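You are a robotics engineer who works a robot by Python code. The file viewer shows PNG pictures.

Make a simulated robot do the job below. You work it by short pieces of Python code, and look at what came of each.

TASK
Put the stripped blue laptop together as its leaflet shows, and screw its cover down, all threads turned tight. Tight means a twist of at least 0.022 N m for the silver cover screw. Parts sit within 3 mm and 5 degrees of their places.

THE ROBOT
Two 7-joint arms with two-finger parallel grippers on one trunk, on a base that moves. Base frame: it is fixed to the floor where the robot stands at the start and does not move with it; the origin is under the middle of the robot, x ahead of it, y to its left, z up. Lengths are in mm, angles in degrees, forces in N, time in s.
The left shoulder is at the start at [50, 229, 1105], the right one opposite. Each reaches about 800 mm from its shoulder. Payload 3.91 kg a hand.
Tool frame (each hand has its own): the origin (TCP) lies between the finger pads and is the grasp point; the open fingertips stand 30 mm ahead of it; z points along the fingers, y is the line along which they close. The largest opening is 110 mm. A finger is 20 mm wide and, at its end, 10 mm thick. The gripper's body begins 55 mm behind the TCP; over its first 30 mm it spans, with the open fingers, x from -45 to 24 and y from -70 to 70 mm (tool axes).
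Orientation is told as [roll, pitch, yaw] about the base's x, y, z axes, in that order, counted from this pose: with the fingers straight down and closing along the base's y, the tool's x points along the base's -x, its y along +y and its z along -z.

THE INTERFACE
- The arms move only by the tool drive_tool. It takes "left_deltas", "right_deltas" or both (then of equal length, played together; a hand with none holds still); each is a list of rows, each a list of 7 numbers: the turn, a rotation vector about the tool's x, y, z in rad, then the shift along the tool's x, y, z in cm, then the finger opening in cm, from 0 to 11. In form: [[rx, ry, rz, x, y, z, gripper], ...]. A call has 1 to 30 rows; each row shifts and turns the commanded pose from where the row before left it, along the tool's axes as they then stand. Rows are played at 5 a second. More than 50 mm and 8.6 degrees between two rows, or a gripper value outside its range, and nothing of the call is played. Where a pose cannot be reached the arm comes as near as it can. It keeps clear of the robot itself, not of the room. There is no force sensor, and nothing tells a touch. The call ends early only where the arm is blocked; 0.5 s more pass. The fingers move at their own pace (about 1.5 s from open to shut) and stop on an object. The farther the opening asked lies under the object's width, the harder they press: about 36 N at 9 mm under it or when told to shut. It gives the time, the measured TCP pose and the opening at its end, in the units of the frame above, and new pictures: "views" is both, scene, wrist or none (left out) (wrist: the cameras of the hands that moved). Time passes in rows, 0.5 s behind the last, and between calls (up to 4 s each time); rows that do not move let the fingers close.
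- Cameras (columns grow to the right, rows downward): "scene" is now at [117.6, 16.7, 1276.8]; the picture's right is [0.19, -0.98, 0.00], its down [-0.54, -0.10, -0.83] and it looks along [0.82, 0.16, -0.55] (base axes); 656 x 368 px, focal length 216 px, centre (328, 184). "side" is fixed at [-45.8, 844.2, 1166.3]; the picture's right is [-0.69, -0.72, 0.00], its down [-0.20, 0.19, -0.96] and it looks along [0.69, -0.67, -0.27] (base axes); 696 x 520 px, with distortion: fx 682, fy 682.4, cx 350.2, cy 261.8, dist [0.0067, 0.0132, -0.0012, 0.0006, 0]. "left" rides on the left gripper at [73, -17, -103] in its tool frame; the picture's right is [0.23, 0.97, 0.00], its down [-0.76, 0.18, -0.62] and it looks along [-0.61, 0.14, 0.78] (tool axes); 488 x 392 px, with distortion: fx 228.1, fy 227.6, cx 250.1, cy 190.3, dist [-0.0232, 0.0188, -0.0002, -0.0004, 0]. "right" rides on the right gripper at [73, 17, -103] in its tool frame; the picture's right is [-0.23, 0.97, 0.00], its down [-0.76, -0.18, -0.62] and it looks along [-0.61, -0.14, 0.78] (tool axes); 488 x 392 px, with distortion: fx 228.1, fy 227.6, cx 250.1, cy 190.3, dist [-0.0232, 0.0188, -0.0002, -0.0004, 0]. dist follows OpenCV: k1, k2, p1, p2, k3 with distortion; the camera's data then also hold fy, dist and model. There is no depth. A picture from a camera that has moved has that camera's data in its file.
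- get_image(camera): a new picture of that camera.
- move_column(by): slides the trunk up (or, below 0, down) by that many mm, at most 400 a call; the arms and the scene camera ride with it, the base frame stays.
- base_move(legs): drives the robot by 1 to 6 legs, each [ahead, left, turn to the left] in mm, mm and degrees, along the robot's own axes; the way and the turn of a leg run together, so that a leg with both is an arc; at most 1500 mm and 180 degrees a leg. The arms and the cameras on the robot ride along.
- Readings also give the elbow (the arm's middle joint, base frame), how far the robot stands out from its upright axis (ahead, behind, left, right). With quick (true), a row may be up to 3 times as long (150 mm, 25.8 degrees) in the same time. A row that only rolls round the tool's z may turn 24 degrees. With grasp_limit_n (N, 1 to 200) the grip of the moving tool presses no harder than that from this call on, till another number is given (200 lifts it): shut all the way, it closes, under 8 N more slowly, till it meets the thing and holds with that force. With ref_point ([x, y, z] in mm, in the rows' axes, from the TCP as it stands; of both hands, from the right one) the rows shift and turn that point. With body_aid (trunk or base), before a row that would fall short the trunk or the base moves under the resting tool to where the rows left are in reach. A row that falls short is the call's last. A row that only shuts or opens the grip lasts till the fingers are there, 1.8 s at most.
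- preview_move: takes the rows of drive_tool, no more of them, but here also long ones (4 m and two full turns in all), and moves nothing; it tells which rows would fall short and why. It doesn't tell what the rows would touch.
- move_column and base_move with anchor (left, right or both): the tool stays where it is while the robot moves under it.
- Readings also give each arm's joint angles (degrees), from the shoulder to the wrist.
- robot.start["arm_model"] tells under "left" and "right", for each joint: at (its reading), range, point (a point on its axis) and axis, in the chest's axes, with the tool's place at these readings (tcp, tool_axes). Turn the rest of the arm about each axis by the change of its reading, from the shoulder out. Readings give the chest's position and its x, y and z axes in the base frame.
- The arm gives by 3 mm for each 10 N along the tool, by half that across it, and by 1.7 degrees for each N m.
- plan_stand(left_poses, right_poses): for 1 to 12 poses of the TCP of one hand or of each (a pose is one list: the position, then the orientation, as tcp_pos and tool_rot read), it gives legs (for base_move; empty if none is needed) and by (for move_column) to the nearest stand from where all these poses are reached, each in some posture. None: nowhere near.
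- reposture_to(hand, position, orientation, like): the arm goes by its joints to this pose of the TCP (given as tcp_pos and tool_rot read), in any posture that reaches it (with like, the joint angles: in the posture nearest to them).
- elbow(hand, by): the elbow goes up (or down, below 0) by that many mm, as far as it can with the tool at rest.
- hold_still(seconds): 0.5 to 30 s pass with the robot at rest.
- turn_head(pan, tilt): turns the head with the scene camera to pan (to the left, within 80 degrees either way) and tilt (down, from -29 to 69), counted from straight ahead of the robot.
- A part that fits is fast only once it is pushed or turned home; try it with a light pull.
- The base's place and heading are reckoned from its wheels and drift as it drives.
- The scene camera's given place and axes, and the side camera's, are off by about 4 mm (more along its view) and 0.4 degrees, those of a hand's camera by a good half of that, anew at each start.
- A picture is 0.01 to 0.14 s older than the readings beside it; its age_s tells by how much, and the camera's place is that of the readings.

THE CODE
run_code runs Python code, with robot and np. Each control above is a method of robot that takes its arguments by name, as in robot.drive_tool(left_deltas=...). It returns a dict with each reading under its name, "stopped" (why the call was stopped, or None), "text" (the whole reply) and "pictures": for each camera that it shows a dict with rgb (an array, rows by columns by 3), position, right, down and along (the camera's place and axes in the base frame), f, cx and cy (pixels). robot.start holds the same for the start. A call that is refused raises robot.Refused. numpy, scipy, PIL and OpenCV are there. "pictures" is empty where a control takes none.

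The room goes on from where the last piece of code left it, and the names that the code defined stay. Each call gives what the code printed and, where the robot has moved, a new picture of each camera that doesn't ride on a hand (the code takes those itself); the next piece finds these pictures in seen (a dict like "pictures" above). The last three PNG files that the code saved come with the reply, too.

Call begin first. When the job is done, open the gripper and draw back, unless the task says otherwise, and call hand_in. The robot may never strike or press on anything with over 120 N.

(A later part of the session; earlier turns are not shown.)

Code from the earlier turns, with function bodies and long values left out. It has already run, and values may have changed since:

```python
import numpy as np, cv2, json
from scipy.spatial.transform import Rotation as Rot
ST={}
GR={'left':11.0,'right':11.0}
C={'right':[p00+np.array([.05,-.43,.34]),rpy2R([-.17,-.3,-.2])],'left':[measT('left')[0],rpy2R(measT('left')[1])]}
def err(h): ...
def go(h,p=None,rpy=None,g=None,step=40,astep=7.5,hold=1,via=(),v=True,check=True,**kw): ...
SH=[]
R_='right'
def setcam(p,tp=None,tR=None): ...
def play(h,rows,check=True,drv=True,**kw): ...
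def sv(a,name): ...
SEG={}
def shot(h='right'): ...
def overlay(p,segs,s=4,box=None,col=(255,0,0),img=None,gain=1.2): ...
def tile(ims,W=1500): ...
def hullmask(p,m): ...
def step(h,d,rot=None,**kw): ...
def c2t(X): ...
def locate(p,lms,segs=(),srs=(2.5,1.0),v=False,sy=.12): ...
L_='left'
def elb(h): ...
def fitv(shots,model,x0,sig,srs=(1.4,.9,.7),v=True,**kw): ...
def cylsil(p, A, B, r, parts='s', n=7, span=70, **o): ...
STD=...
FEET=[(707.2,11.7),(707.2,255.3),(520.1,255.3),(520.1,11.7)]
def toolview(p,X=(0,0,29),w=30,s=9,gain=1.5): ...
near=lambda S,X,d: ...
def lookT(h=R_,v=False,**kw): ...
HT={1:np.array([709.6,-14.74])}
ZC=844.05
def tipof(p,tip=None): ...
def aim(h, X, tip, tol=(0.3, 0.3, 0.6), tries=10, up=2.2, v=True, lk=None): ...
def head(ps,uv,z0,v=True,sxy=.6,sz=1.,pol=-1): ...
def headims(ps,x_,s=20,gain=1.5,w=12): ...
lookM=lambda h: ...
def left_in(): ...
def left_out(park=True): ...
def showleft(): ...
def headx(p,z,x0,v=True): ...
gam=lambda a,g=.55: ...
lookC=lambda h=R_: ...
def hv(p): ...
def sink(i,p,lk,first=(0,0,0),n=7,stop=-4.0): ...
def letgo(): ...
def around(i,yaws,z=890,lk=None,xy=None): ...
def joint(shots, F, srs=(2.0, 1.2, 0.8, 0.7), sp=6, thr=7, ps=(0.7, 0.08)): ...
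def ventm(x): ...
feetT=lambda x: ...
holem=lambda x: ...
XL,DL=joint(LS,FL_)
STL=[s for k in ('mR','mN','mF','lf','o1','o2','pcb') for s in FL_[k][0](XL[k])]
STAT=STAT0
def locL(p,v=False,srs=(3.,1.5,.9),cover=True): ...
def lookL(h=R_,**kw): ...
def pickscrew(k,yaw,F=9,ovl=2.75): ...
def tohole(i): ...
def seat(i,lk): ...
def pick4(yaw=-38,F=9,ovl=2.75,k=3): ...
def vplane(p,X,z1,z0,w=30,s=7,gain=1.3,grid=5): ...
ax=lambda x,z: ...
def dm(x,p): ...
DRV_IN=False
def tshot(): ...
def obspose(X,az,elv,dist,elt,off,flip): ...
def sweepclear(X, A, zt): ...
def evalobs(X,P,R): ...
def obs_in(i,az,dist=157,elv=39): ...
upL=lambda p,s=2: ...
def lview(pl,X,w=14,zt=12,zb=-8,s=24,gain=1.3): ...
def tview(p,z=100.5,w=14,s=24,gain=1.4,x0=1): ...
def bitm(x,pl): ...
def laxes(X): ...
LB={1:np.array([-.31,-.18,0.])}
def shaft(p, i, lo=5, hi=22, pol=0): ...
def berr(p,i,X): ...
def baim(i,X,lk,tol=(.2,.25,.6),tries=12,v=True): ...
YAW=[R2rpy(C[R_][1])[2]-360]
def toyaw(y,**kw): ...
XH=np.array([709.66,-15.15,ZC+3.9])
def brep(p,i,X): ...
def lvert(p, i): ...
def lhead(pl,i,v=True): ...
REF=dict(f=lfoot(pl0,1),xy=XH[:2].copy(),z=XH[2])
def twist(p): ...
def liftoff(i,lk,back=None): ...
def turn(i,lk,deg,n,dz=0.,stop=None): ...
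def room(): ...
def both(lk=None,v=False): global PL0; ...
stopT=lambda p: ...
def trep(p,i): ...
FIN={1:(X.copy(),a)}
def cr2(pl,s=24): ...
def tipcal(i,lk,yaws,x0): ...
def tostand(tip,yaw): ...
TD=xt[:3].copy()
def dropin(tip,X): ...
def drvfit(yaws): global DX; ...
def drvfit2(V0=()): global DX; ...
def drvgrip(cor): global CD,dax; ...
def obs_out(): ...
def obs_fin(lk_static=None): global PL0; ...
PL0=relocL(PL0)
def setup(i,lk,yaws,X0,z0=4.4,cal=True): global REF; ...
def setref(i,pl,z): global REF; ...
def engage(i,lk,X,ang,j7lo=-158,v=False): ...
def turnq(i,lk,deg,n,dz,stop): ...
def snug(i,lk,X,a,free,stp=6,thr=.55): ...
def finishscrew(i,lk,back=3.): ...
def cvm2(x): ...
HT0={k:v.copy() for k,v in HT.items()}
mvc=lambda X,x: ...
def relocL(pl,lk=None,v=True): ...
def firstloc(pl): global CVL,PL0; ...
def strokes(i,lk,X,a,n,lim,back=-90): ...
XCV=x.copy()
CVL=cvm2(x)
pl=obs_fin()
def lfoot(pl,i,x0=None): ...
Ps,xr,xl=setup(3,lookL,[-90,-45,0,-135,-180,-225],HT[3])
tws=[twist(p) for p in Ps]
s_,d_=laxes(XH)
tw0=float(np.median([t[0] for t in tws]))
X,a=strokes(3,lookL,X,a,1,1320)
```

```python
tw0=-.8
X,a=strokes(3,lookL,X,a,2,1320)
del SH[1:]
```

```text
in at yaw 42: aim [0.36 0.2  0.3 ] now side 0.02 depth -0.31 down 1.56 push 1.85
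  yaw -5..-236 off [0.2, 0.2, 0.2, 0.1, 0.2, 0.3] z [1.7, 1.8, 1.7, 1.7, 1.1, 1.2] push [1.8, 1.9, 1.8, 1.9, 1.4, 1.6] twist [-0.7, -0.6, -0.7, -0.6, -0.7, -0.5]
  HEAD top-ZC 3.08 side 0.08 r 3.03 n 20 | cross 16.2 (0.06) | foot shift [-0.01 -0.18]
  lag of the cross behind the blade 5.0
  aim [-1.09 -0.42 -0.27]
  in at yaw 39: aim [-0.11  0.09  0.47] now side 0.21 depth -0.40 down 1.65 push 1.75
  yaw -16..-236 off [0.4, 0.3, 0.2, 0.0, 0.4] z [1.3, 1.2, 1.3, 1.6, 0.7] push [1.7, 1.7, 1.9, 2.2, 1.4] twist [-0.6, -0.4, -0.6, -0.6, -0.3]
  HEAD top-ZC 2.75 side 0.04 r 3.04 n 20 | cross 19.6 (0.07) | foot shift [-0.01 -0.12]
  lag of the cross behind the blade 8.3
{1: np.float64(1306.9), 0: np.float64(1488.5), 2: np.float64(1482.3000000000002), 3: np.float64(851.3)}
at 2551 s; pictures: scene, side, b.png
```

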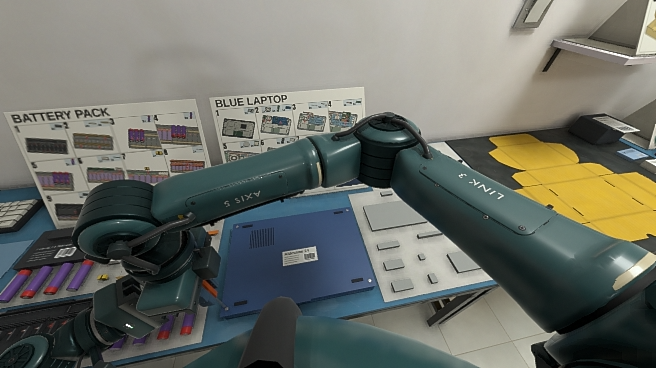

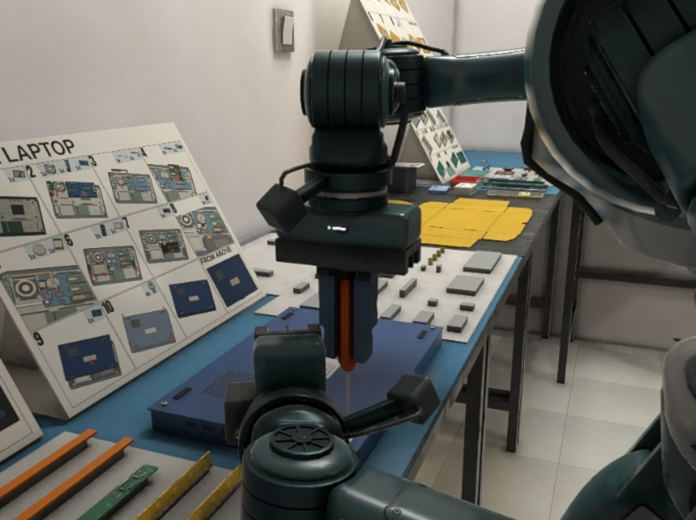

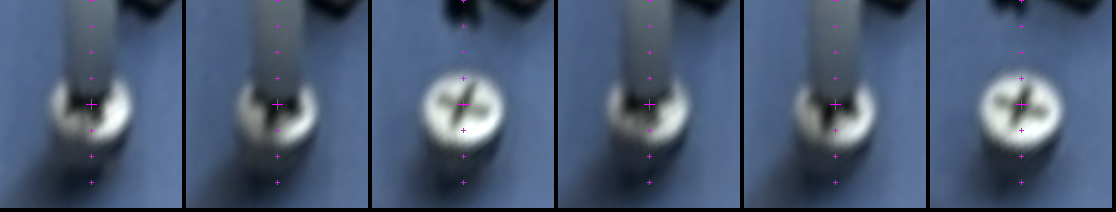

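```python
tw0=-.5
X,a=strokes(3,lookL,X,a,2,1335)
del SH[1:]
```

```text
in at yaw 42: aim [-0.06 -0.31 -0.5 ] now side -0.02 depth -0.30 down 1.62 push 1.78
  yaw -4..-236 off [0.2, 0.2, 0.2, 0.2, 0.2, 0.4] z [1.1, 1.1, 0.9, 1.0, 0.5, 0.2] push [1.8, 1.9, 1.7, 1.9, 1.5, 1.3] twist [-0.4, -0.4, -0.3, -0.4, -0.4, -0.2]
  HEAD top-ZC 2.34 side 0.06 r 3.04 n 20 | cross 17.8 (0.07) | foot shift [-0.   -0.16]
  lag of the cross behind the blade 6.6
  in at yaw 40: aim [ 0.31  0.09 -0.07] now side -0.07 depth -0.30 down 1.52 push 1.88
  yaw -11..-165 off [0.4, 0.4, 0.4, 0.3] z [0.6, 0.4, 0.6, -3.6] push [1.7, 1.6, 1.9, -2.2] twist [-0.3, -0.3, -0.3, -0.4]
  HEAD top-ZC 2.09 side 0.06 r 3.04 n 20 | cross 87.3 (0.06) | foot shift [-0.01 -0.12]
  lag of the cross behind the blade 4.8
{1: np.float64(1306.9), 0: np.float64(1488.5), 2: np.float64(1482.3000000000002), 3: np.float64(1335.0)}
at 2580 s; pictures: scene, side, b.png
```

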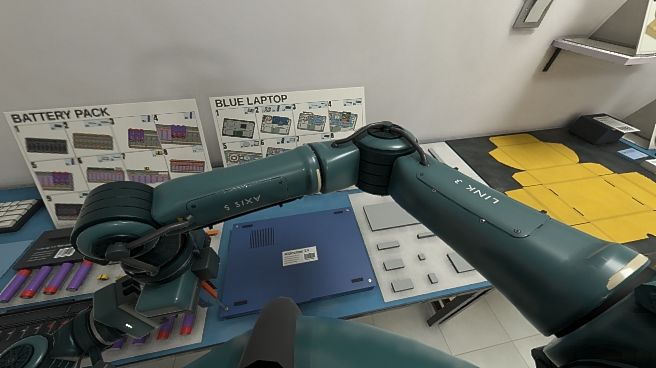

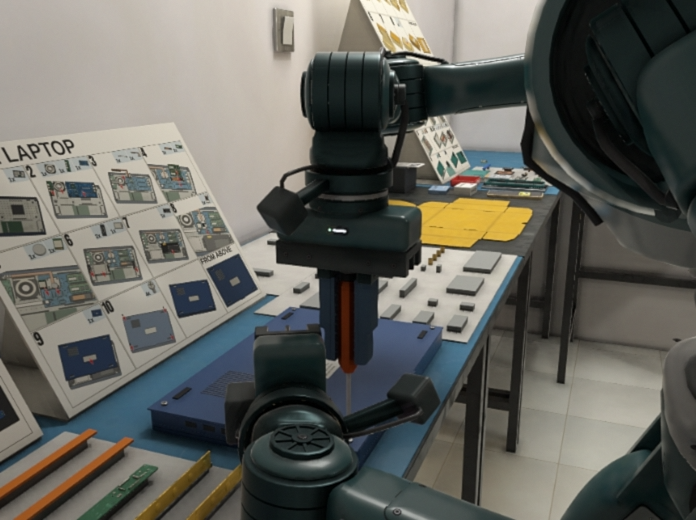

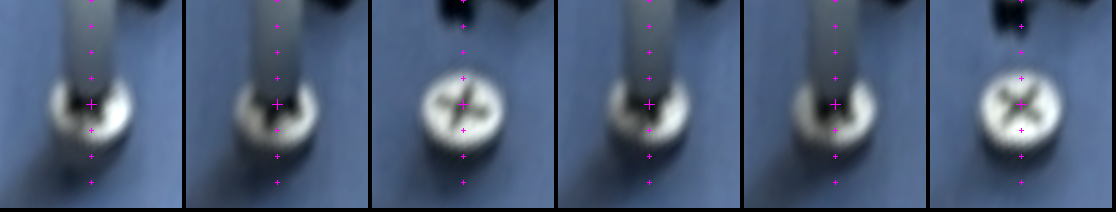

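```python
tw0=-.3
S,hit=snug(3,lookL,X,a,116,stp=4,thr=.55)
del SH[1:]
print(YAW,[ (round(p['yawc']),round(p['tw'][0],2),round(p['ye'],2)) for p in S])
```

```text
in at yaw 20: aim [ 0.17 -0.2  -0.45] now side -0.00 depth -0.14 down 1.92 push 1.48
  yaw 1..-96 off [0.2, 0.3, 0.1, 0.2, 0.4, 0.3] z [0.3, 0.2, -0.0, 0.2, 0.2, 0.3] push [2.1, 2.1, 1.9, 2.2, 2.1, 2.2] twist [-0.3, -0.2, -0.3, -0.2, -0.2, -0.2]
  yaw -116 twist -0.29 (12) op 16.1 yawerr 0.70 z 0.12 push 2.1 off [ 0.1 -0.2]
  yaw -120 twist -0.29 (12) op 16.1 yawerr 0.60 z 0.24 push 2.2 off [ 0.  -0.2]
  yaw -124 twist -0.31 (12) op 16.1 yawerr 0.60 z 0.20 push 2.2 off [ 0.  -0.2]
  yaw -128 twist -0.32 (12) op 16.1 yawerr 0.80 z 0.05 push 2.0 off [ 0.  -0.2]
  yaw -132 twist -0.30 (12) op 16.1 yawerr 0.50 z 0.16 push 2.1 off [ 0.1 -0.1]
  yaw -136 twist -0.33 (12) op 16.1 yawerr 0.60 z 0.27 push 2.2 off [ 0.1 -0.1]
  yaw -140 twist -0.31 (12) op 16.1 yawerr 1.00 z 0.35 push 2.3 off [ 0.2 -0.1]
  yaw -144 twist -0.28 (12) op 16.1 yawerr 0.90 z 0.30 push 2.3 off [ 0.  -0.1]
  yaw -148 twist -1.44 (12) op 16.1 yawerr 1.40 z 0.32 push 2.3 off [ 0.2 -0. ]
hit True {1: np.float64(1306.9), 0: np.float64(1488.5), 2: np.float64(1482.3000000000002), 3: np.float64(1503.0)}
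[np.float64(-148.00531421631055)] [(1, np.float64(-0.25), np.float64(0.44)), (-19, np.float64(-0.24), np.float64(0.67)), (-38, np.float64(-0.26), np.float64(0.4)), (-57, np.float64(-0.23), np.float64(0.54)), (-77, np.float64(-0.19), np.float64(0.57)), (-96, np.float64(-0.18), np.float64(0.5)), (-100, np.float64(-0.2), np.float64(0.6)), (-104, np.float64(-0.25), np.float64(0.6)), (-108, np.float64(-0.24), np.float64(0.2)), (-112, np.float64(-0.25), np.float64(0.2)), (-116, np.float64(-0.29), np.float64(0.7)), (-120, np.float64(-0.29), np.float64(0.6)), (-124, np.float64(-0.31), np.float64(0.6)), (-128, np.float64(-0.32), np.float64(0.8)), (-132, np.float64(-0.3), np.float64(0.5)), (-136, np.float64(-0.33), np.float64(0.6)), (-140, np.float64(-0.31), np.float64(1.0)), (-144, np.float64(-0.28), np.float64(0.9)), (-148, np.float64(-1.44), np.float64(1.4))]
at 2604 s; pictures: scene, side, b.png
```

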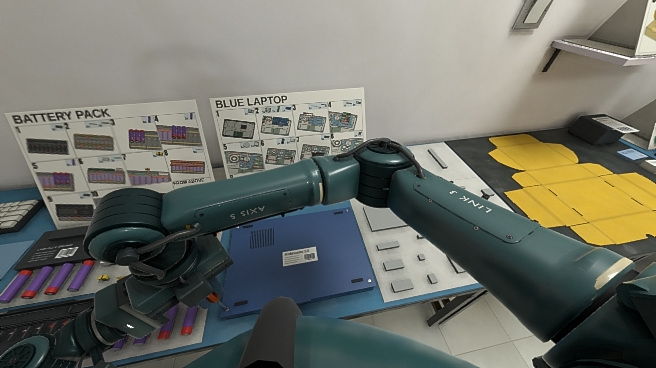

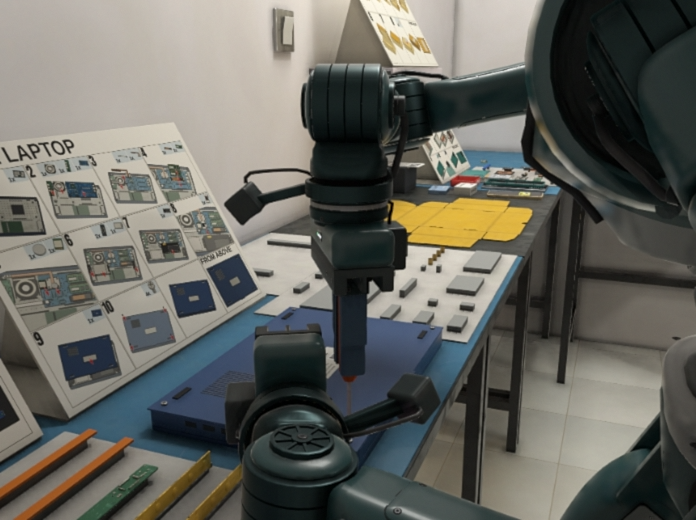

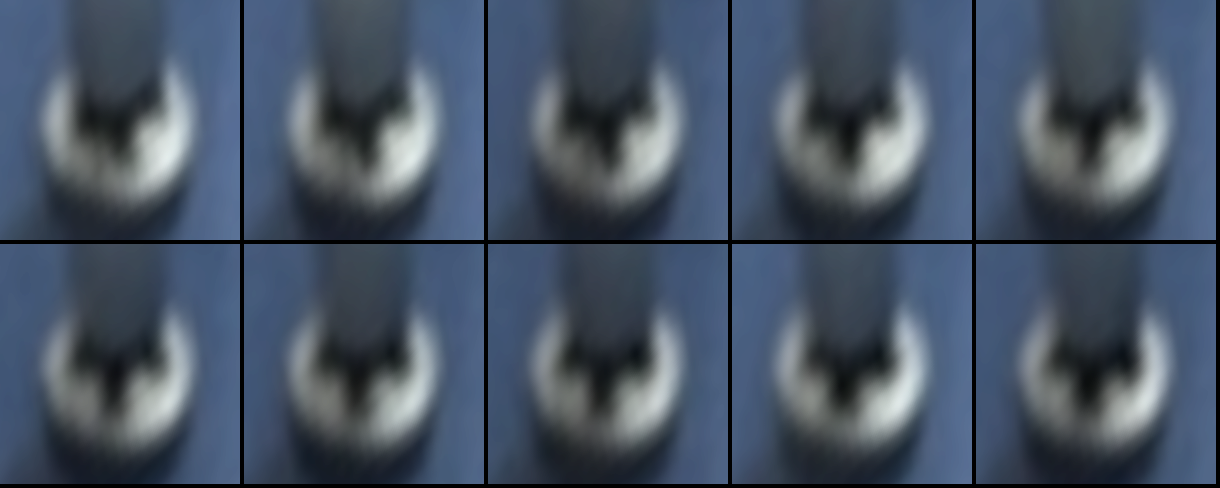

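```python
p=finishscrew(3,lookL,18.)
del SH[1:]
print(FIN)
```

```text
yaw -130.0 side -0.01 depth -0.18 z 0.16 push 2.1 twist -1.7 (12) op 16.1 yawerr 0.30 vis 0.18
  yaw -130.0 side 0.15 depth 0.10 z 3.59 push 0.6 twist -1.6 (12) op 16.1 yawerr 0.20 vis 0.13
  HEAD top-ZC 1.91 side -0.02 r 3.06 n 20 | cross 40.6 (0.08) | foot shift [-0.03 -0.04]
  hand stopped with the blade at 9, twist (np.float64(-1.532441115678588), 12)
{1: (array([710.23, -15.12, 846.09]), np.float64(17.217132317812943)), 0: (array([515.62, -16.42, 846.41]), np.float64(30.37029176782872)), 2: (array([710.01, 279.85, 846.52]), np.float64(20.154771171001553)), 3: (array([514.33, 279.09, 845.96]), np.float64(40.57520217383285))}
at 2609 s; pictures: scene, side, b.png
```

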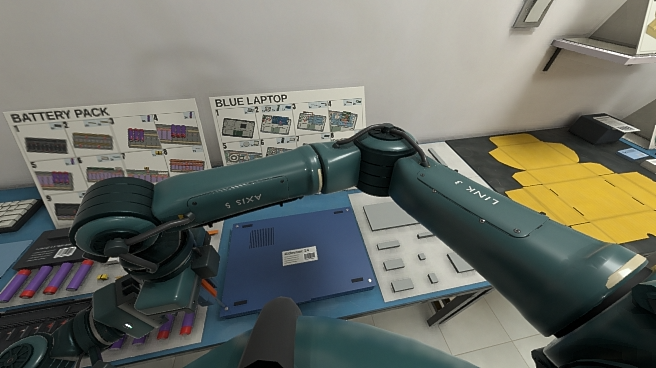

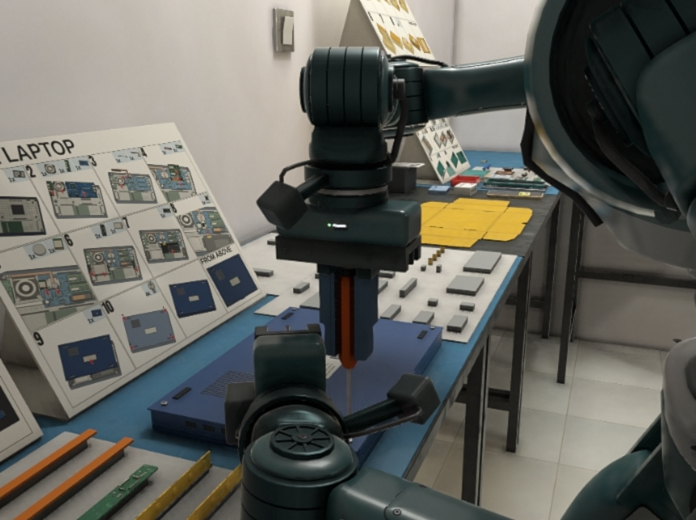

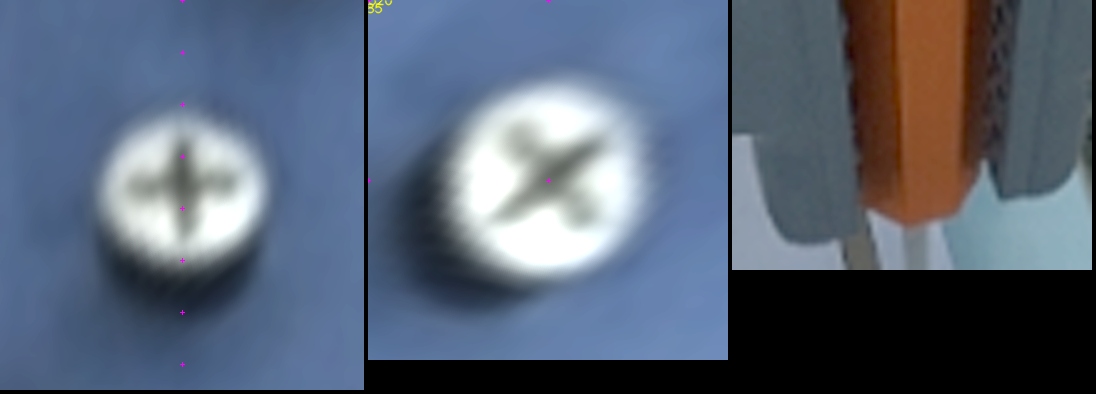

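```python
obs_out()
print(err(L_),elb(L_))
print(DRV_IN)
```

```text
(array([-3.23,  0.7 ,  3.11]), array([ 0.19, -0.09,  0.29])) [113. 532. 991.]
False
at 2610 s; pictures: scene, side
```

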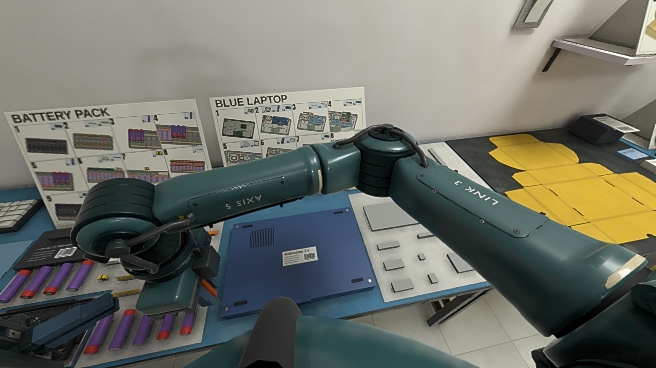

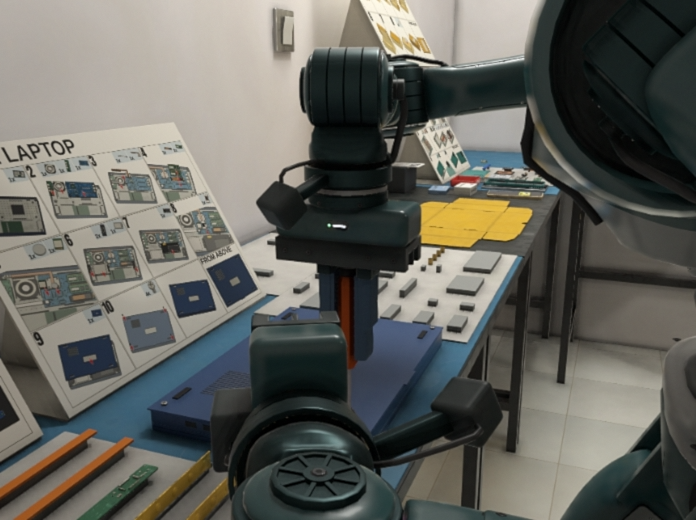

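```python
step(R_,[0,0,8],step=4,hold=1); print(C[R_][0],ST['right_joint angles'])
CH={}
def check(i,yaws=(-90,-30,-150,-205)):
    X0=mvc(HT0[i],XCV)
    go(R_,[X0[0],X0[1],972],None,step=30,hold=2,v=False); Q=[]
    for y_ in yaws:
        toyaw(y_,hold=2); Q.append(lookL(cover=False) if i in(2,3) else lookT(R_))
    toyaw(-90,hold=0)
    if i in (2,3): X_,D_=joint(Q,{'st':[lambda x:STL,[0.],[1.]],'cv':[cvm2,XCV,[1.5,1.5,.5]]})
    else: X_,D_=joint(Q,{'st':[lambda x:SEG['foam']+STAT,[0.],[1.]],'cv':[cvm2,XCV,[1.5,1.5,.5]]})
    xr,an=head(Q,mvc(HT0[i],X_['cv']),ZC+2.6,sxy=1.,sz=1.); CH[i]=(xr,an,X_['cv']); del SH[1:]
    return headims(Q,xr,s=14,gain=1.4)
ims=check(3)+check(2); sv(tile(ims),'a.png')
```

```text
[516.   280.2  961.82] [82.4, -13.9, -87.0, 92.5, -97.1, 95.4, 15.5]
st [0.] sd [1.] n 215 med 0.06
cv [ 1.88 -0.45 -0.11] sd [0.08 0.06 0.04] n 318 med 0.05
  head [514.5  279.25] top-ZC 2.53 r 2.92 sd [0.05 0.05 0.16 0.03] n 64 cross [(43, np.float64(0.031)), (46, np.float64(0.03)), (43, np.float64(0.044)), (40, np.float64(0.026))]
st [0.] sd [1.] n 497 med 0.06
cv [ 2.   -0.43 -0.04] sd [0.05 0.05 0.02] n 562 med 0.08
  head [711.21 279.69] top-ZC 2.55 r 2.95 sd [0.04 0.04 0.14 0.03] n 64 cross [(17, np.float64(0.025)), (25, np.float64(0.03)), (22, np.float64(0.06)), (21, np.float64(0.023))]
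at 2627 s; pictures: scene, side, a.png
```

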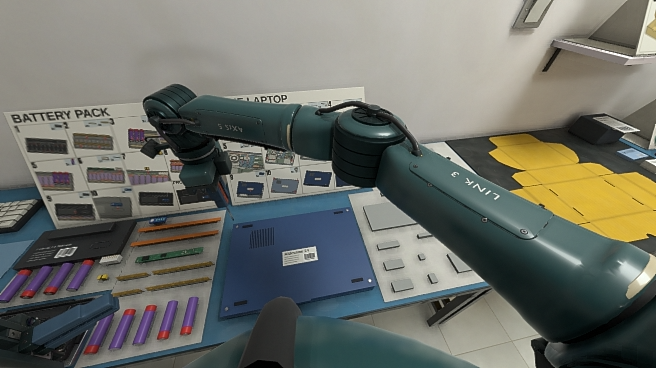

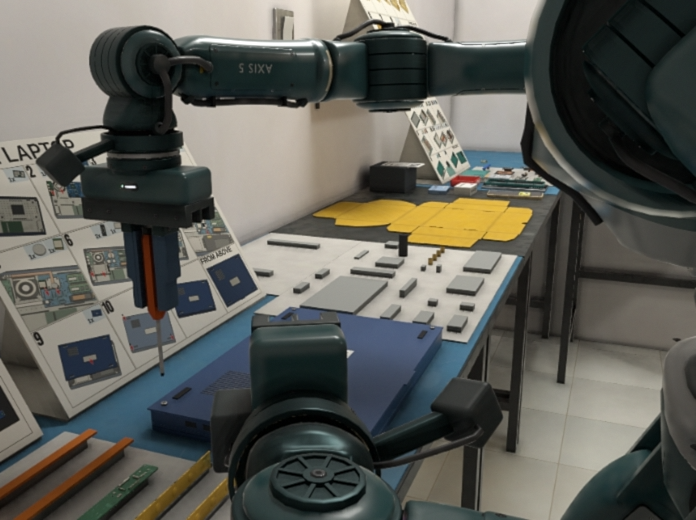

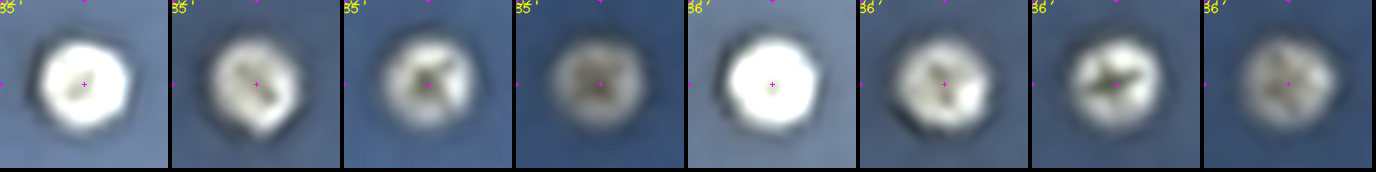

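```python
def check(i):
    X0=mvc(HT0[i],XCV)
    go(R_,[X0[0],X0[1],972],None,step=30,hold=2,v=False); Q=[]; j=ST['right_joint angles'][6]; print(i,ST['right_joint angles'])
    yaws=[y for y in (-90,-30,30,-150,-205) if abs(j-(y+90))<150]
    for y_ in yaws:
        toyaw(y_,hold=2); Q.append(lookT(R_))
    toyaw(-90,hold=0)
    X_,D_=joint(Q,{'st':[lambda x:SEG['foam']+STAT,[0.],[1.]],'cv':[cvm2,XCV,[1.5,1.5,.5]]})
    xr,an=head(Q,mvc(HT0[i],X_['cv']),ZC+2.6,sxy=1.,sz=1.); CH[i]=(xr,an,X_['cv']); del SH[1:]
    return headims(Q,xr,s=14,gain=1.4)
ims=check(1)+check(0); sv(tile(ims),'a.png')
```

```text
1 [86.3, 34.8, -85.4, 95.9, -92.8, 93.0, -29.5]
st [0.] sd [1.] n 676 med 0.08
cv [1.4  0.83 0.09] sd [0.15 0.09 0.04] n 203 med 0.09
  head [711.62 -15.47] top-ZC 2.20 r 2.92 sd [0.04 0.04 0.13 0.03] n 80 cross [(7, np.float64(0.025)), (16, np.float64(0.029)), (14, np.float64(0.023)), (17, np.float64(0.057)), (24, np.float64(0.034))]
0 [85.2, 46.2, -84.5, 139.4, -90.7, 94.2, 2.5]
st [0.] sd [1.] n 479 med 0.12
cv [1.56 0.18 0.03] sd [0.29 0.12 0.09] n 87 med 0.03
  head [515.59 -16.54] top-ZC 2.34 r 2.91 sd [0.04 0.04 0.12 0.03] n 80 cross [(28, np.float64(0.022)), (31, np.float64(0.022)), (17, np.float64(0.024)), (34, np.float64(0.05)), (24, np.float64(0.022))]
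at 2648 s; pictures: scene, side, a.png
```

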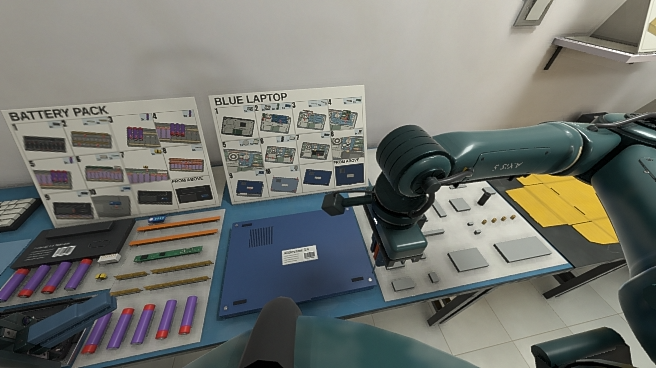

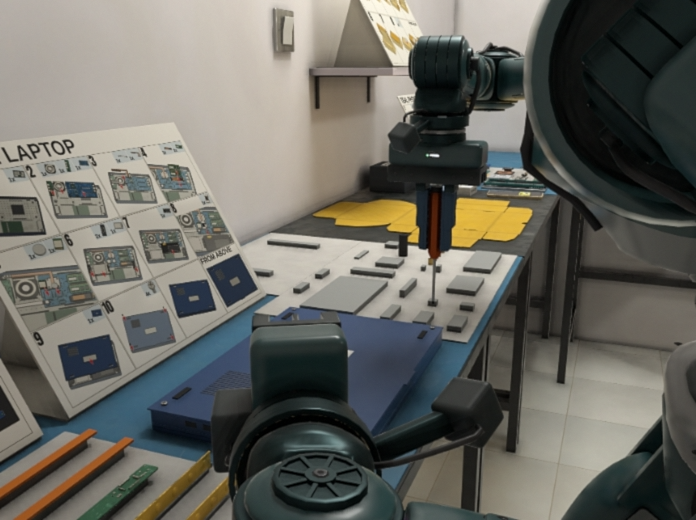

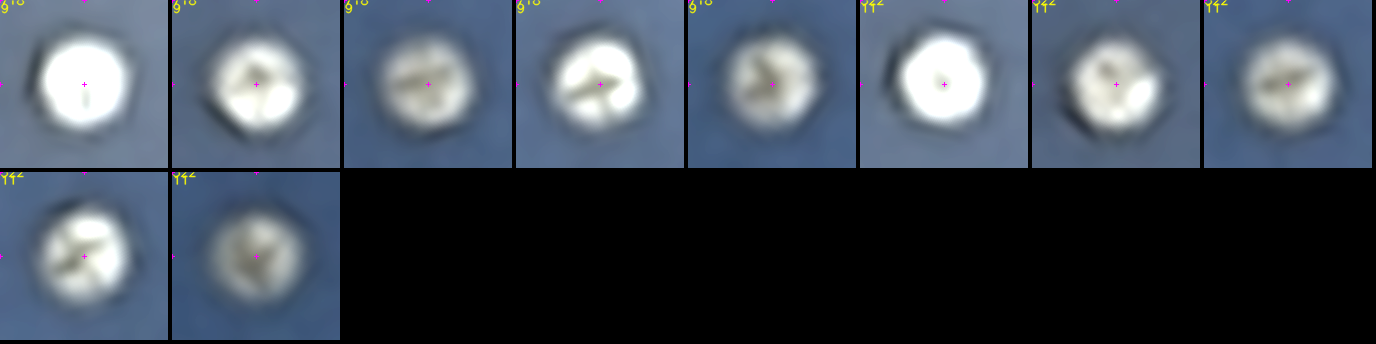

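```python
TD[:]=[-0.18,-0.2,102.15]
print(STD)
S,XS_=tostand(TD,-70); YAW[0]=-70
print(XS_,ST['right_joint angles'])
sv(gam(S[-1]['rgb'],.9),'a.png')
```

```text
[ 676.65 -417.01    8.81  822.84  860.92]
stand [ 676.46 -415.52] sd [0.05 0.11] n 25 med 0.12
False [-2.48 -0.93 -2.43] [0.29 0.25 0.34]
[ 676.55 -416.27  865.  ] [78.3, 75.8, -77.0, 78.0, -93.7, 91.1, -108.8]
at 2662 s; pictures: scene, side, b.png, a.png
```

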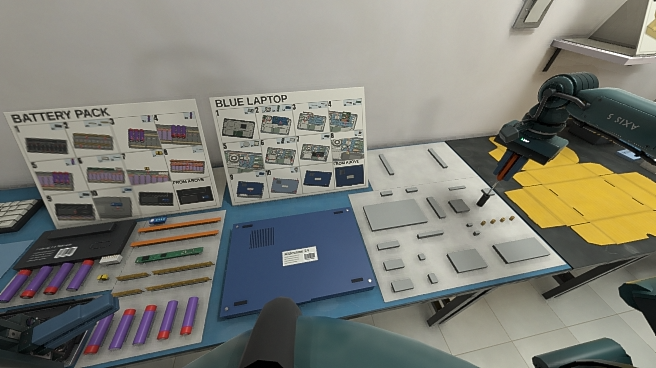

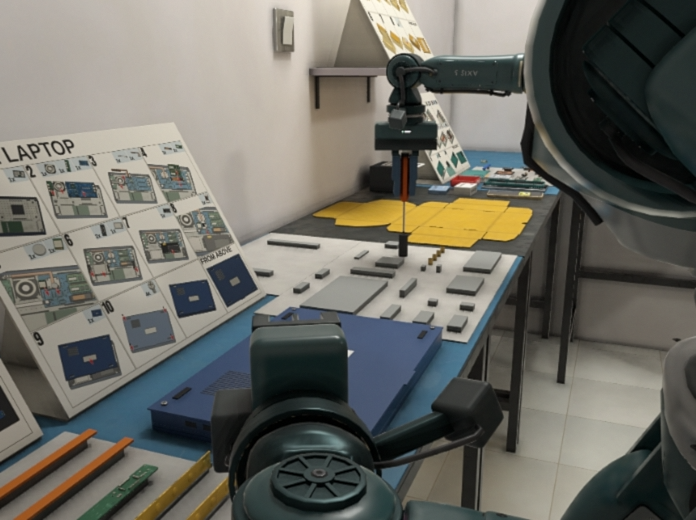

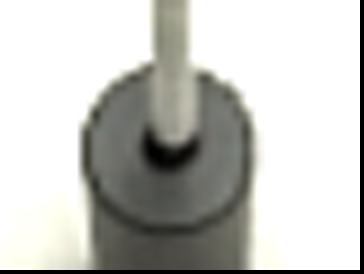

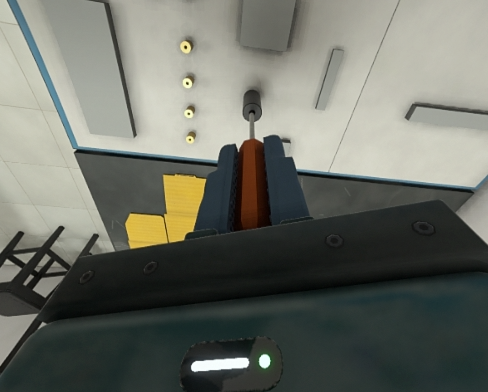

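```python
print(C[R_][0],err(R_))
step(R_,[0,0,4],step=2,hold=2)
Q=[]
for k in range(3):
    p=lookM(R_); Q.append(p); print(p['tp'].round(2),p['cp'].round(2),p['tcp'].round(2),p['sd'].round(2),p['n'],'%.2f'%p['med'],tipof(p,TD).round(2))
sv(tile([overlay(p,SEG['foam']+STAT+cylsil(p,[*STD[:2],823],[*STD[:2],860.9],8.81,'sab'),s=2)]),'a.png')
```

```text
[ 672.34 -415.44  960.77] (array([ 3.8 , -0.38,  7.73]), array([-0.48,  0.14,  0.4 ]))
[ 677.02 -412.75  972.56] [ 672.34 -415.44  964.77] [ 676.8  -415.36  974.7 ] [0.25 0.3  0.14] (3, 42) 0.29 [ 676.59 -413.32  870.41]
[ 675.57 -416.3   970.35] [ 672.34 -415.44  964.77] [ 676.8  -415.36  974.7 ] [0.33 0.26 0.24] (2, 42) 0.65 [ 675.22 -417.18  868.2 ]
[ 677.05 -416.29  973.7 ] [ 672.34 -415.44  964.77] [ 676.8  -415.36  974.7 ] [0.25 0.29 0.28] (0, 54) 0.21 [ 676.88 -417.11  871.55]
at 2663 s; pictures: scene, side, a.png
```

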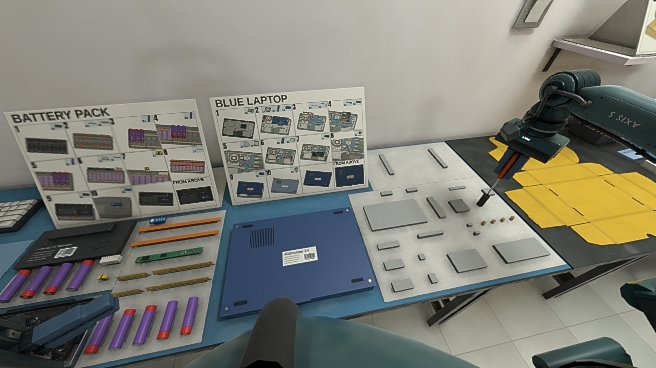

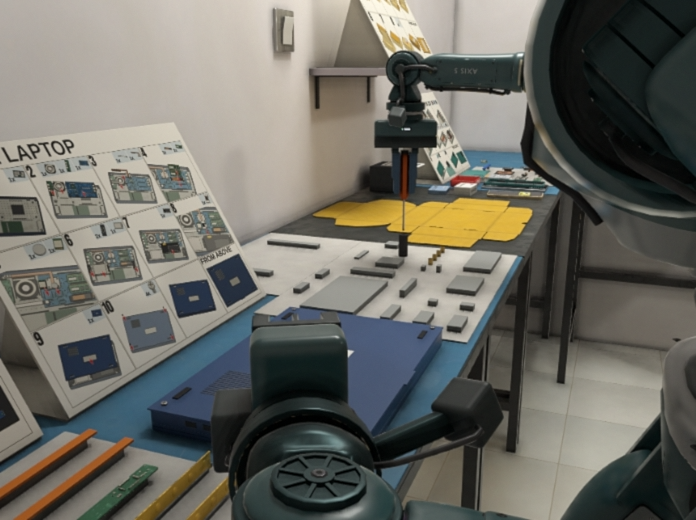

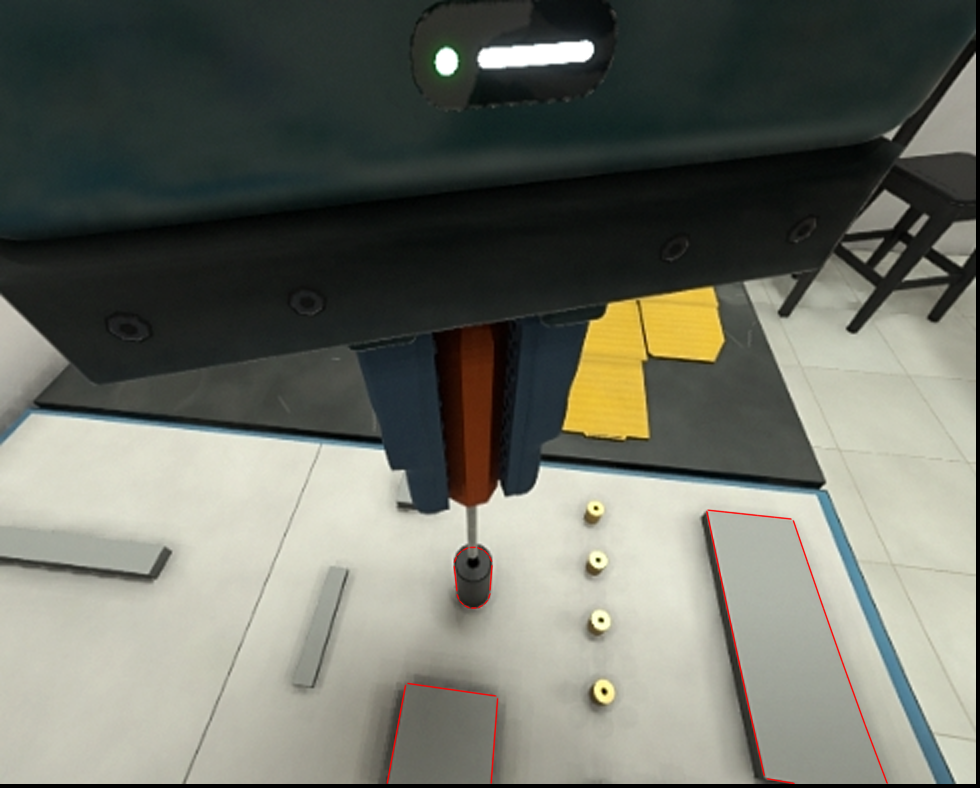

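```python
def lookS(h=R_,stand=True):
    p=shot(h); p['hmask']=hullmask(p,p['mask'])
    pr=p['tcp']+[.2,-.6,-.8]; Rp=Rot.from_matrix([p['R'],p['cR']]).mean([.6,.4]).as_matrix(); p['prior'],p['Rprior']=pr,Rp; setcam(p,pr,Rp)
    m0=p['mask']; p['mask']=p['hmask']; p.pop('m1',None)
    segs=near(SEG['foam']+STAT,pr,260)+(cylsil(p,[*STD[:2],823],[*STD[:2],860.9],8.81,'sa') if stand else [])
    locate(p,[],segs,srs=(3.,1.5,.9),v=False,sy=.12); p['mask']=m0; p.pop('m1',None); return p
for k in range(4):
    p=lookS(R_,stand=k>1); print(p['tp'].round(2),p['sd'].round(2),p['n'],'%.2f'%p['med'],tipof(p,TD).round(2))
    y_=fitv([p],lambda x,p:cylsil(p,[x[0],x[1],823],[x[0],x[1],860.9],8.81,'sab'),STD[:2],[1,1],v='stand')
t=tipof(p,TD)
sv(tile([overlay(p,cylsil(p,[*STD[:2],823],[*STD[:2],860.9],8.81,'sab')+cylsil(p,p['tp']+p['tR']@(TD-[0,0,40]),t,1.9,'sb'),s=8),toolview(p,X=(0,0,100),w=20,s=12,gain=1.6)]),'a.png')
```

```text
[ 677.12 -416.22  974.03] [0.25 0.28 0.28] (0, 55) 0.30 [ 676.99 -417.03  871.89]
stand [ 676.8  -417.41] sd [0.06 0.15] n 31 med 0.16
[ 677.12 -416.22  974.04] [0.25 0.28 0.28] (0, 55) 0.24 [ 677.   -417.04  871.9 ]
stand [ 676.79 -417.42] sd [0.06 0.15] n 31 med 0.16
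[ 677.09 -416.3   973.95] [0.22 0.3  0.28] (0, 66) 0.29 [ 676.96 -417.12  871.8 ]
stand [ 676.75 -417.46] sd [0.06 0.15] n 31 med 0.16
[ 677.08 -416.28  973.94] [0.22 0.28 0.28] (0, 68) 0.29 [ 676.95 -417.1   871.8 ]
stand [ 676.75 -417.46] sd [0.06 0.15] n 31 med 0.17
at 2663 s; pictures: a.png
```

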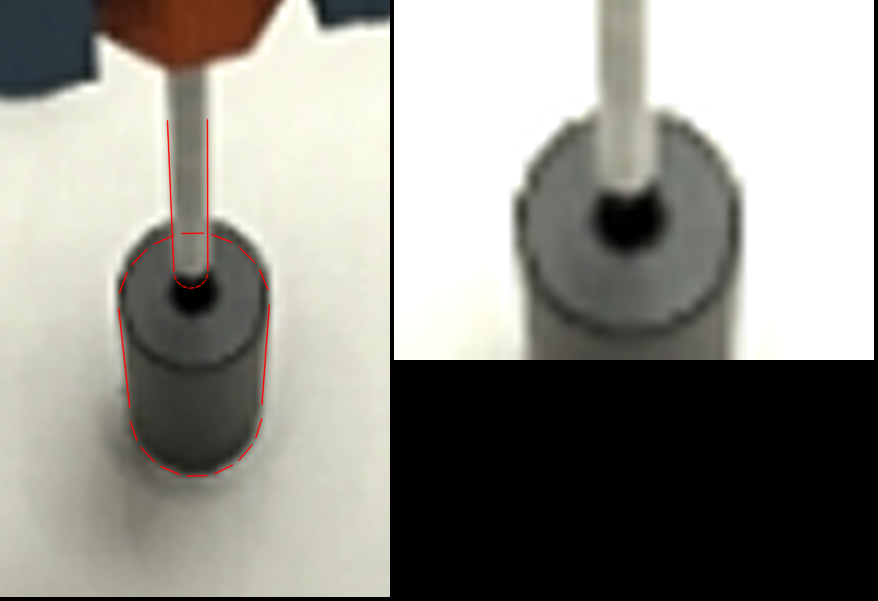

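```python
lookM_old=lookM; lookM=lambda h=R_:lookS(h,stand=False)
XS_=np.array([676.72,-417.25,865.])
p=aim(R_,XS_+[0,0,2],TD,tol=(.35,.35,.9),tries=8,lk=lookM,v=True); print(aim.ok,(tipof(p,TD)-XS_).round(2)); S=[p]
if aim.ok:
    b=(p['tp']-p['cp'])[2]
    for dz in (2,2,2.5):
        step(R_,[0,0,-dz],hold=1); p=lookM(R_); S.append(p); f_=(p['tp']-p['cp'])[2]-b; print('  tip',(tipof(p,TD)-XS_).round(2),'push %.1f'%f_)
        if f_>1.2: break
sv(tile([toolview(p,X=(0,0,100),w=20,s=9,gain=1.6) for p in S]),'b.png'); del SH[1:]
```

```text
aim e [-0.18  0.16 -0.33] (0, 57) [0.24 0.27 0.29]
True [ 0.18 -0.16  2.33]
  tip [ 0.2  -0.03  0.56] push 0.2
  tip [ 0.21 -0.05 -0.96] push 0.7
  tip [ 0.38 -0.07 -4.06] push 0.1
at 2666 s; pictures: scene, side, b.png
```

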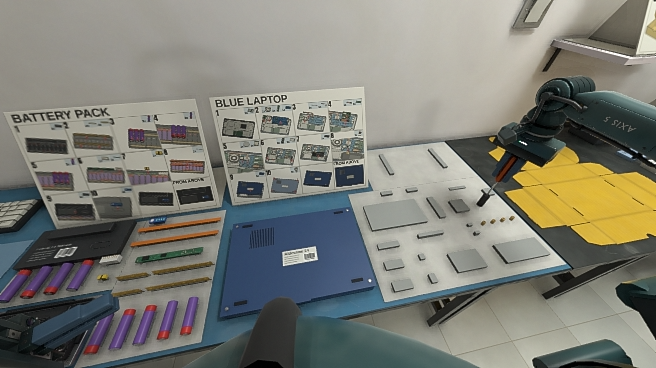

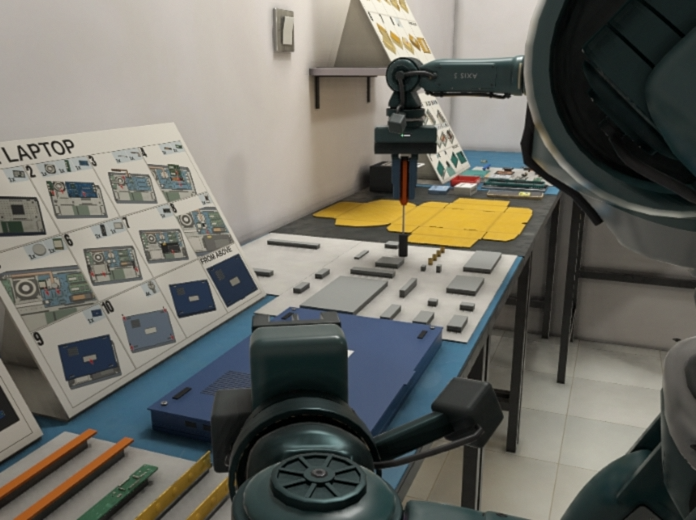

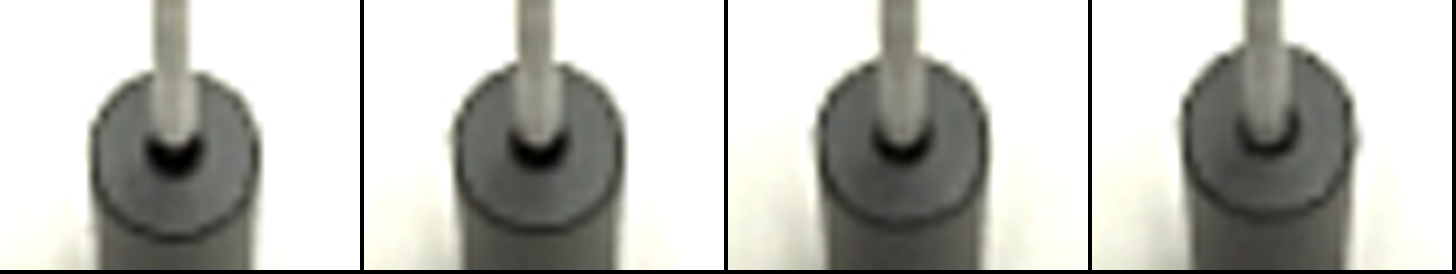

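```python
p=lookM(R_); b=(p['tp']-p['cp'])[2]; S=[]
for z in (852,840,829,824.2):
    e=np.array([XS_[0],XS_[1],z])-tipof(p,TD); e[:2]=np.clip(e[:2]*.7,-.5,.5); go(R_,C[R_][0]+e,step=5,hold=1,v=False); p=lookM(R_); S.append(p); f_=(p['tp']-p['cp'])[2]-b
    print('  tip',(tipof(p,TD)-[XS_[0],XS_[1],823]).round(2),'push %.1f'%f_,p['n'],p['sd'].round(2),(p['tp']-p['tcp']).round(1))
    if f_>1.6: break
sv(tile([toolview(p,X=(0,0,70),w=40,s=4,gain=1.2) for p in S]),'b.png'); del SH[1:]
```

```text
tip [ 0.13 -0.68 28.88] push -0.1 (0, 56) [0.22 0.24 0.27] [0.3 0.6 0.5]
  tip [ 0.37  0.38 17.41] push 0.3 (0, 59) [0.2  0.22 0.27] [ 0.4 -0.   0.2]
  tip [0.42 0.28 5.78] push 0.1 (0, 61) [0.18 0.2  0.26] [-0.  -0.4 -0.5]
  tip [-0.28  0.13  0.11] push -1.0 (0, 59) [0.17 0.21 0.26] [-0.3 -0.1 -0.2]
at 2669 s; pictures: scene, side, b.png
```

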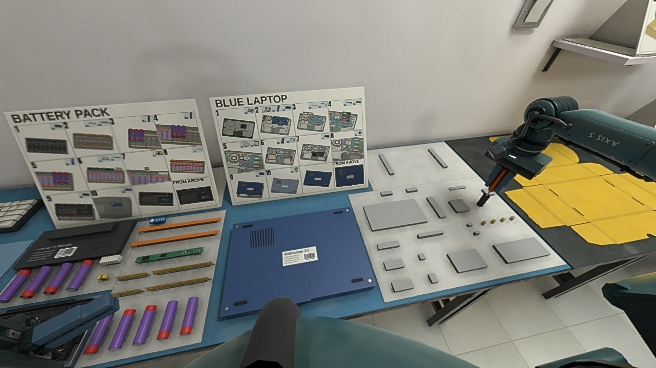

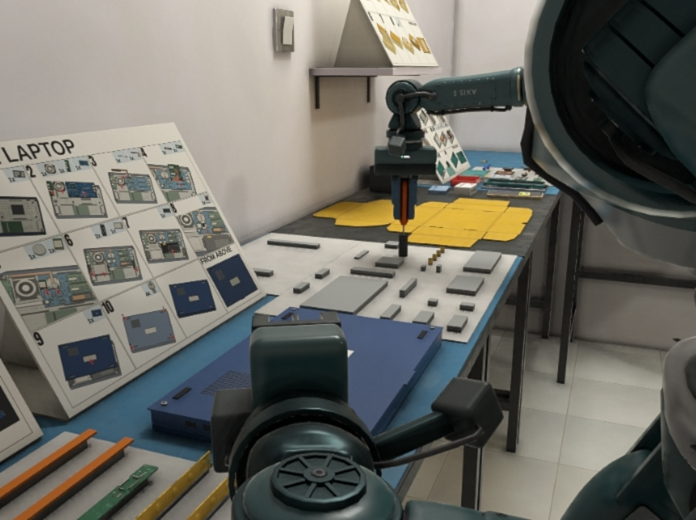

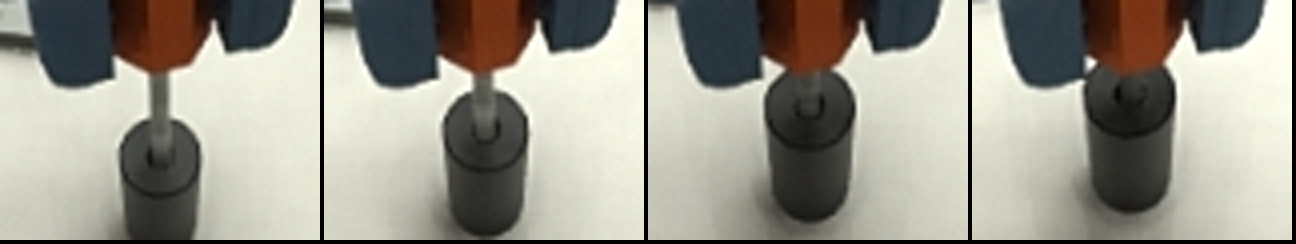

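```python
GR[R_]=3.4; play(R_,[[0,0,0,0,0,0,GR[R_]]]*6,check=False); p1=shot(R_)
GR[R_]=5.0; play(R_,[[0,0,0,0,0,0,GR[R_]]]*4,check=False); p2=shot(R_); print(ST['right_opening'])
step(R_,[0,0,40],step=10,hold=1); p3=shot(R_)
step(R_,[0,0,70],step=15,hold=2); p4=lookM(R_); print(p4['tp'].round(1))
DRV_IN=True
sv(tile([p['rgb'] for p in (p1,p2,p3,p4)],1000),'a.png')
```

```text
50.2
[ 677.1 -416.6 1037. ]
at 2674 s; pictures: scene, side, a.png
```

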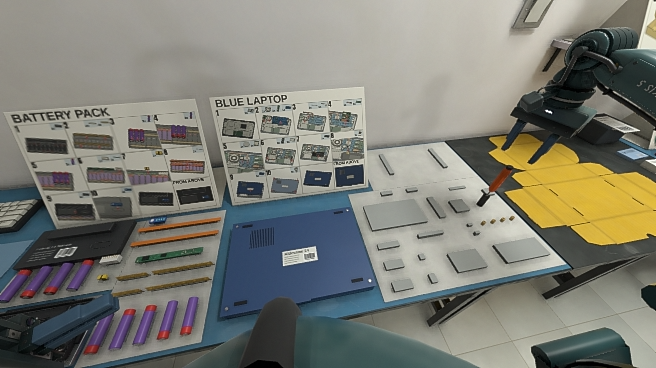

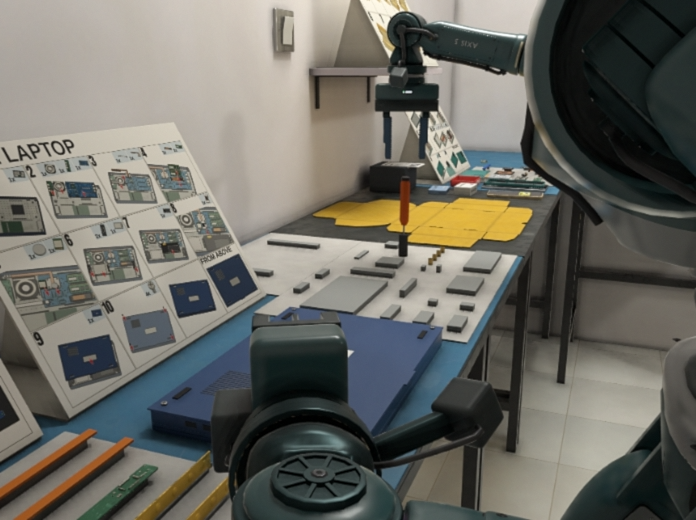

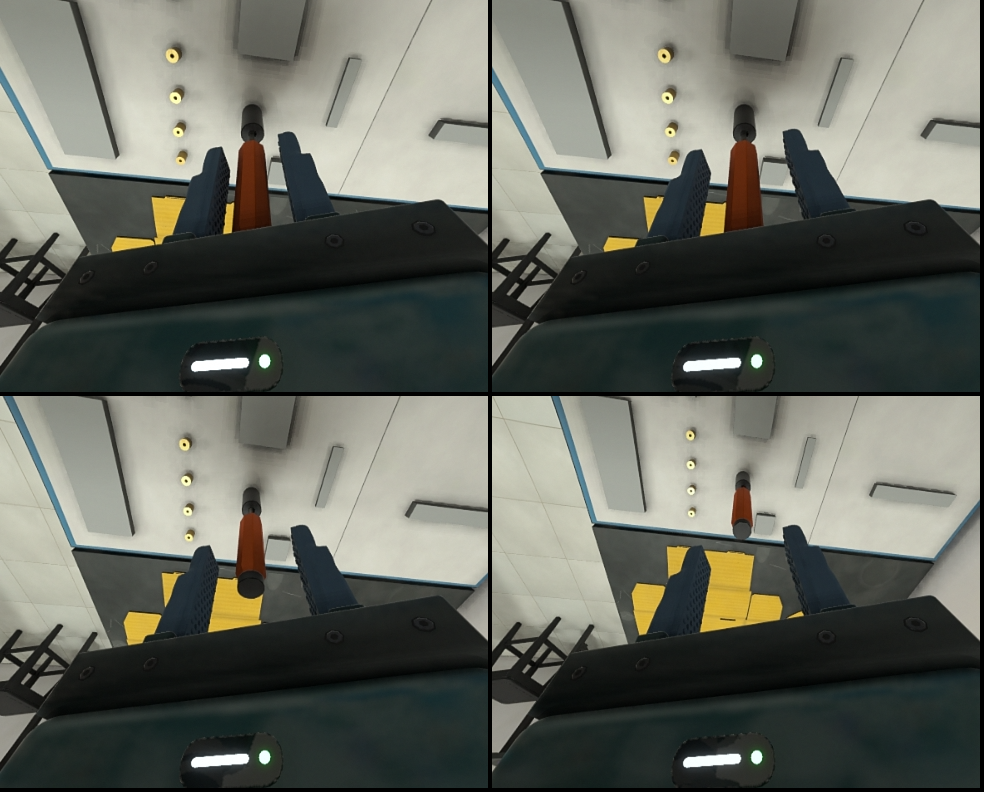

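```python
go(R_,[660,-400,1075],[0,0,-45],g=80,step=30,hold=0,v=False)
go(R_,[570,-280,1075],[0,0,0],step=35,hold=3); pa=shot(R_)
go(R_,[600,130,1040],[0,0,0],step=40,hold=3); pb=shot(R_)
sv(tile([cv2.resize(np.rot90(p['rgb'],2).copy(),None,fx=1.5,fy=1.5,interpolation=cv2.INTER_CUBIC) for p in (pa,pb)],1500),'a.png')
```

```text
r cmd [ 570. -280. 1075.] [ 0.  0. -0.] err [ 4.  -0.1  8.1] [-0.4  0.2  0.6] open 79.8 J [  86   86  -65  117  -81  109 -148] t 2677.5
r cmd [ 600.  130. 1040.] [0. 0. 0.] err [-1.7  0.3  6. ] [-0.4  0.3  0.5] open 79.8 J [ 95  15 -83 106 -83  97 -89] t 2680.4
at 2680 s; pictures: scene, side, a.png
```

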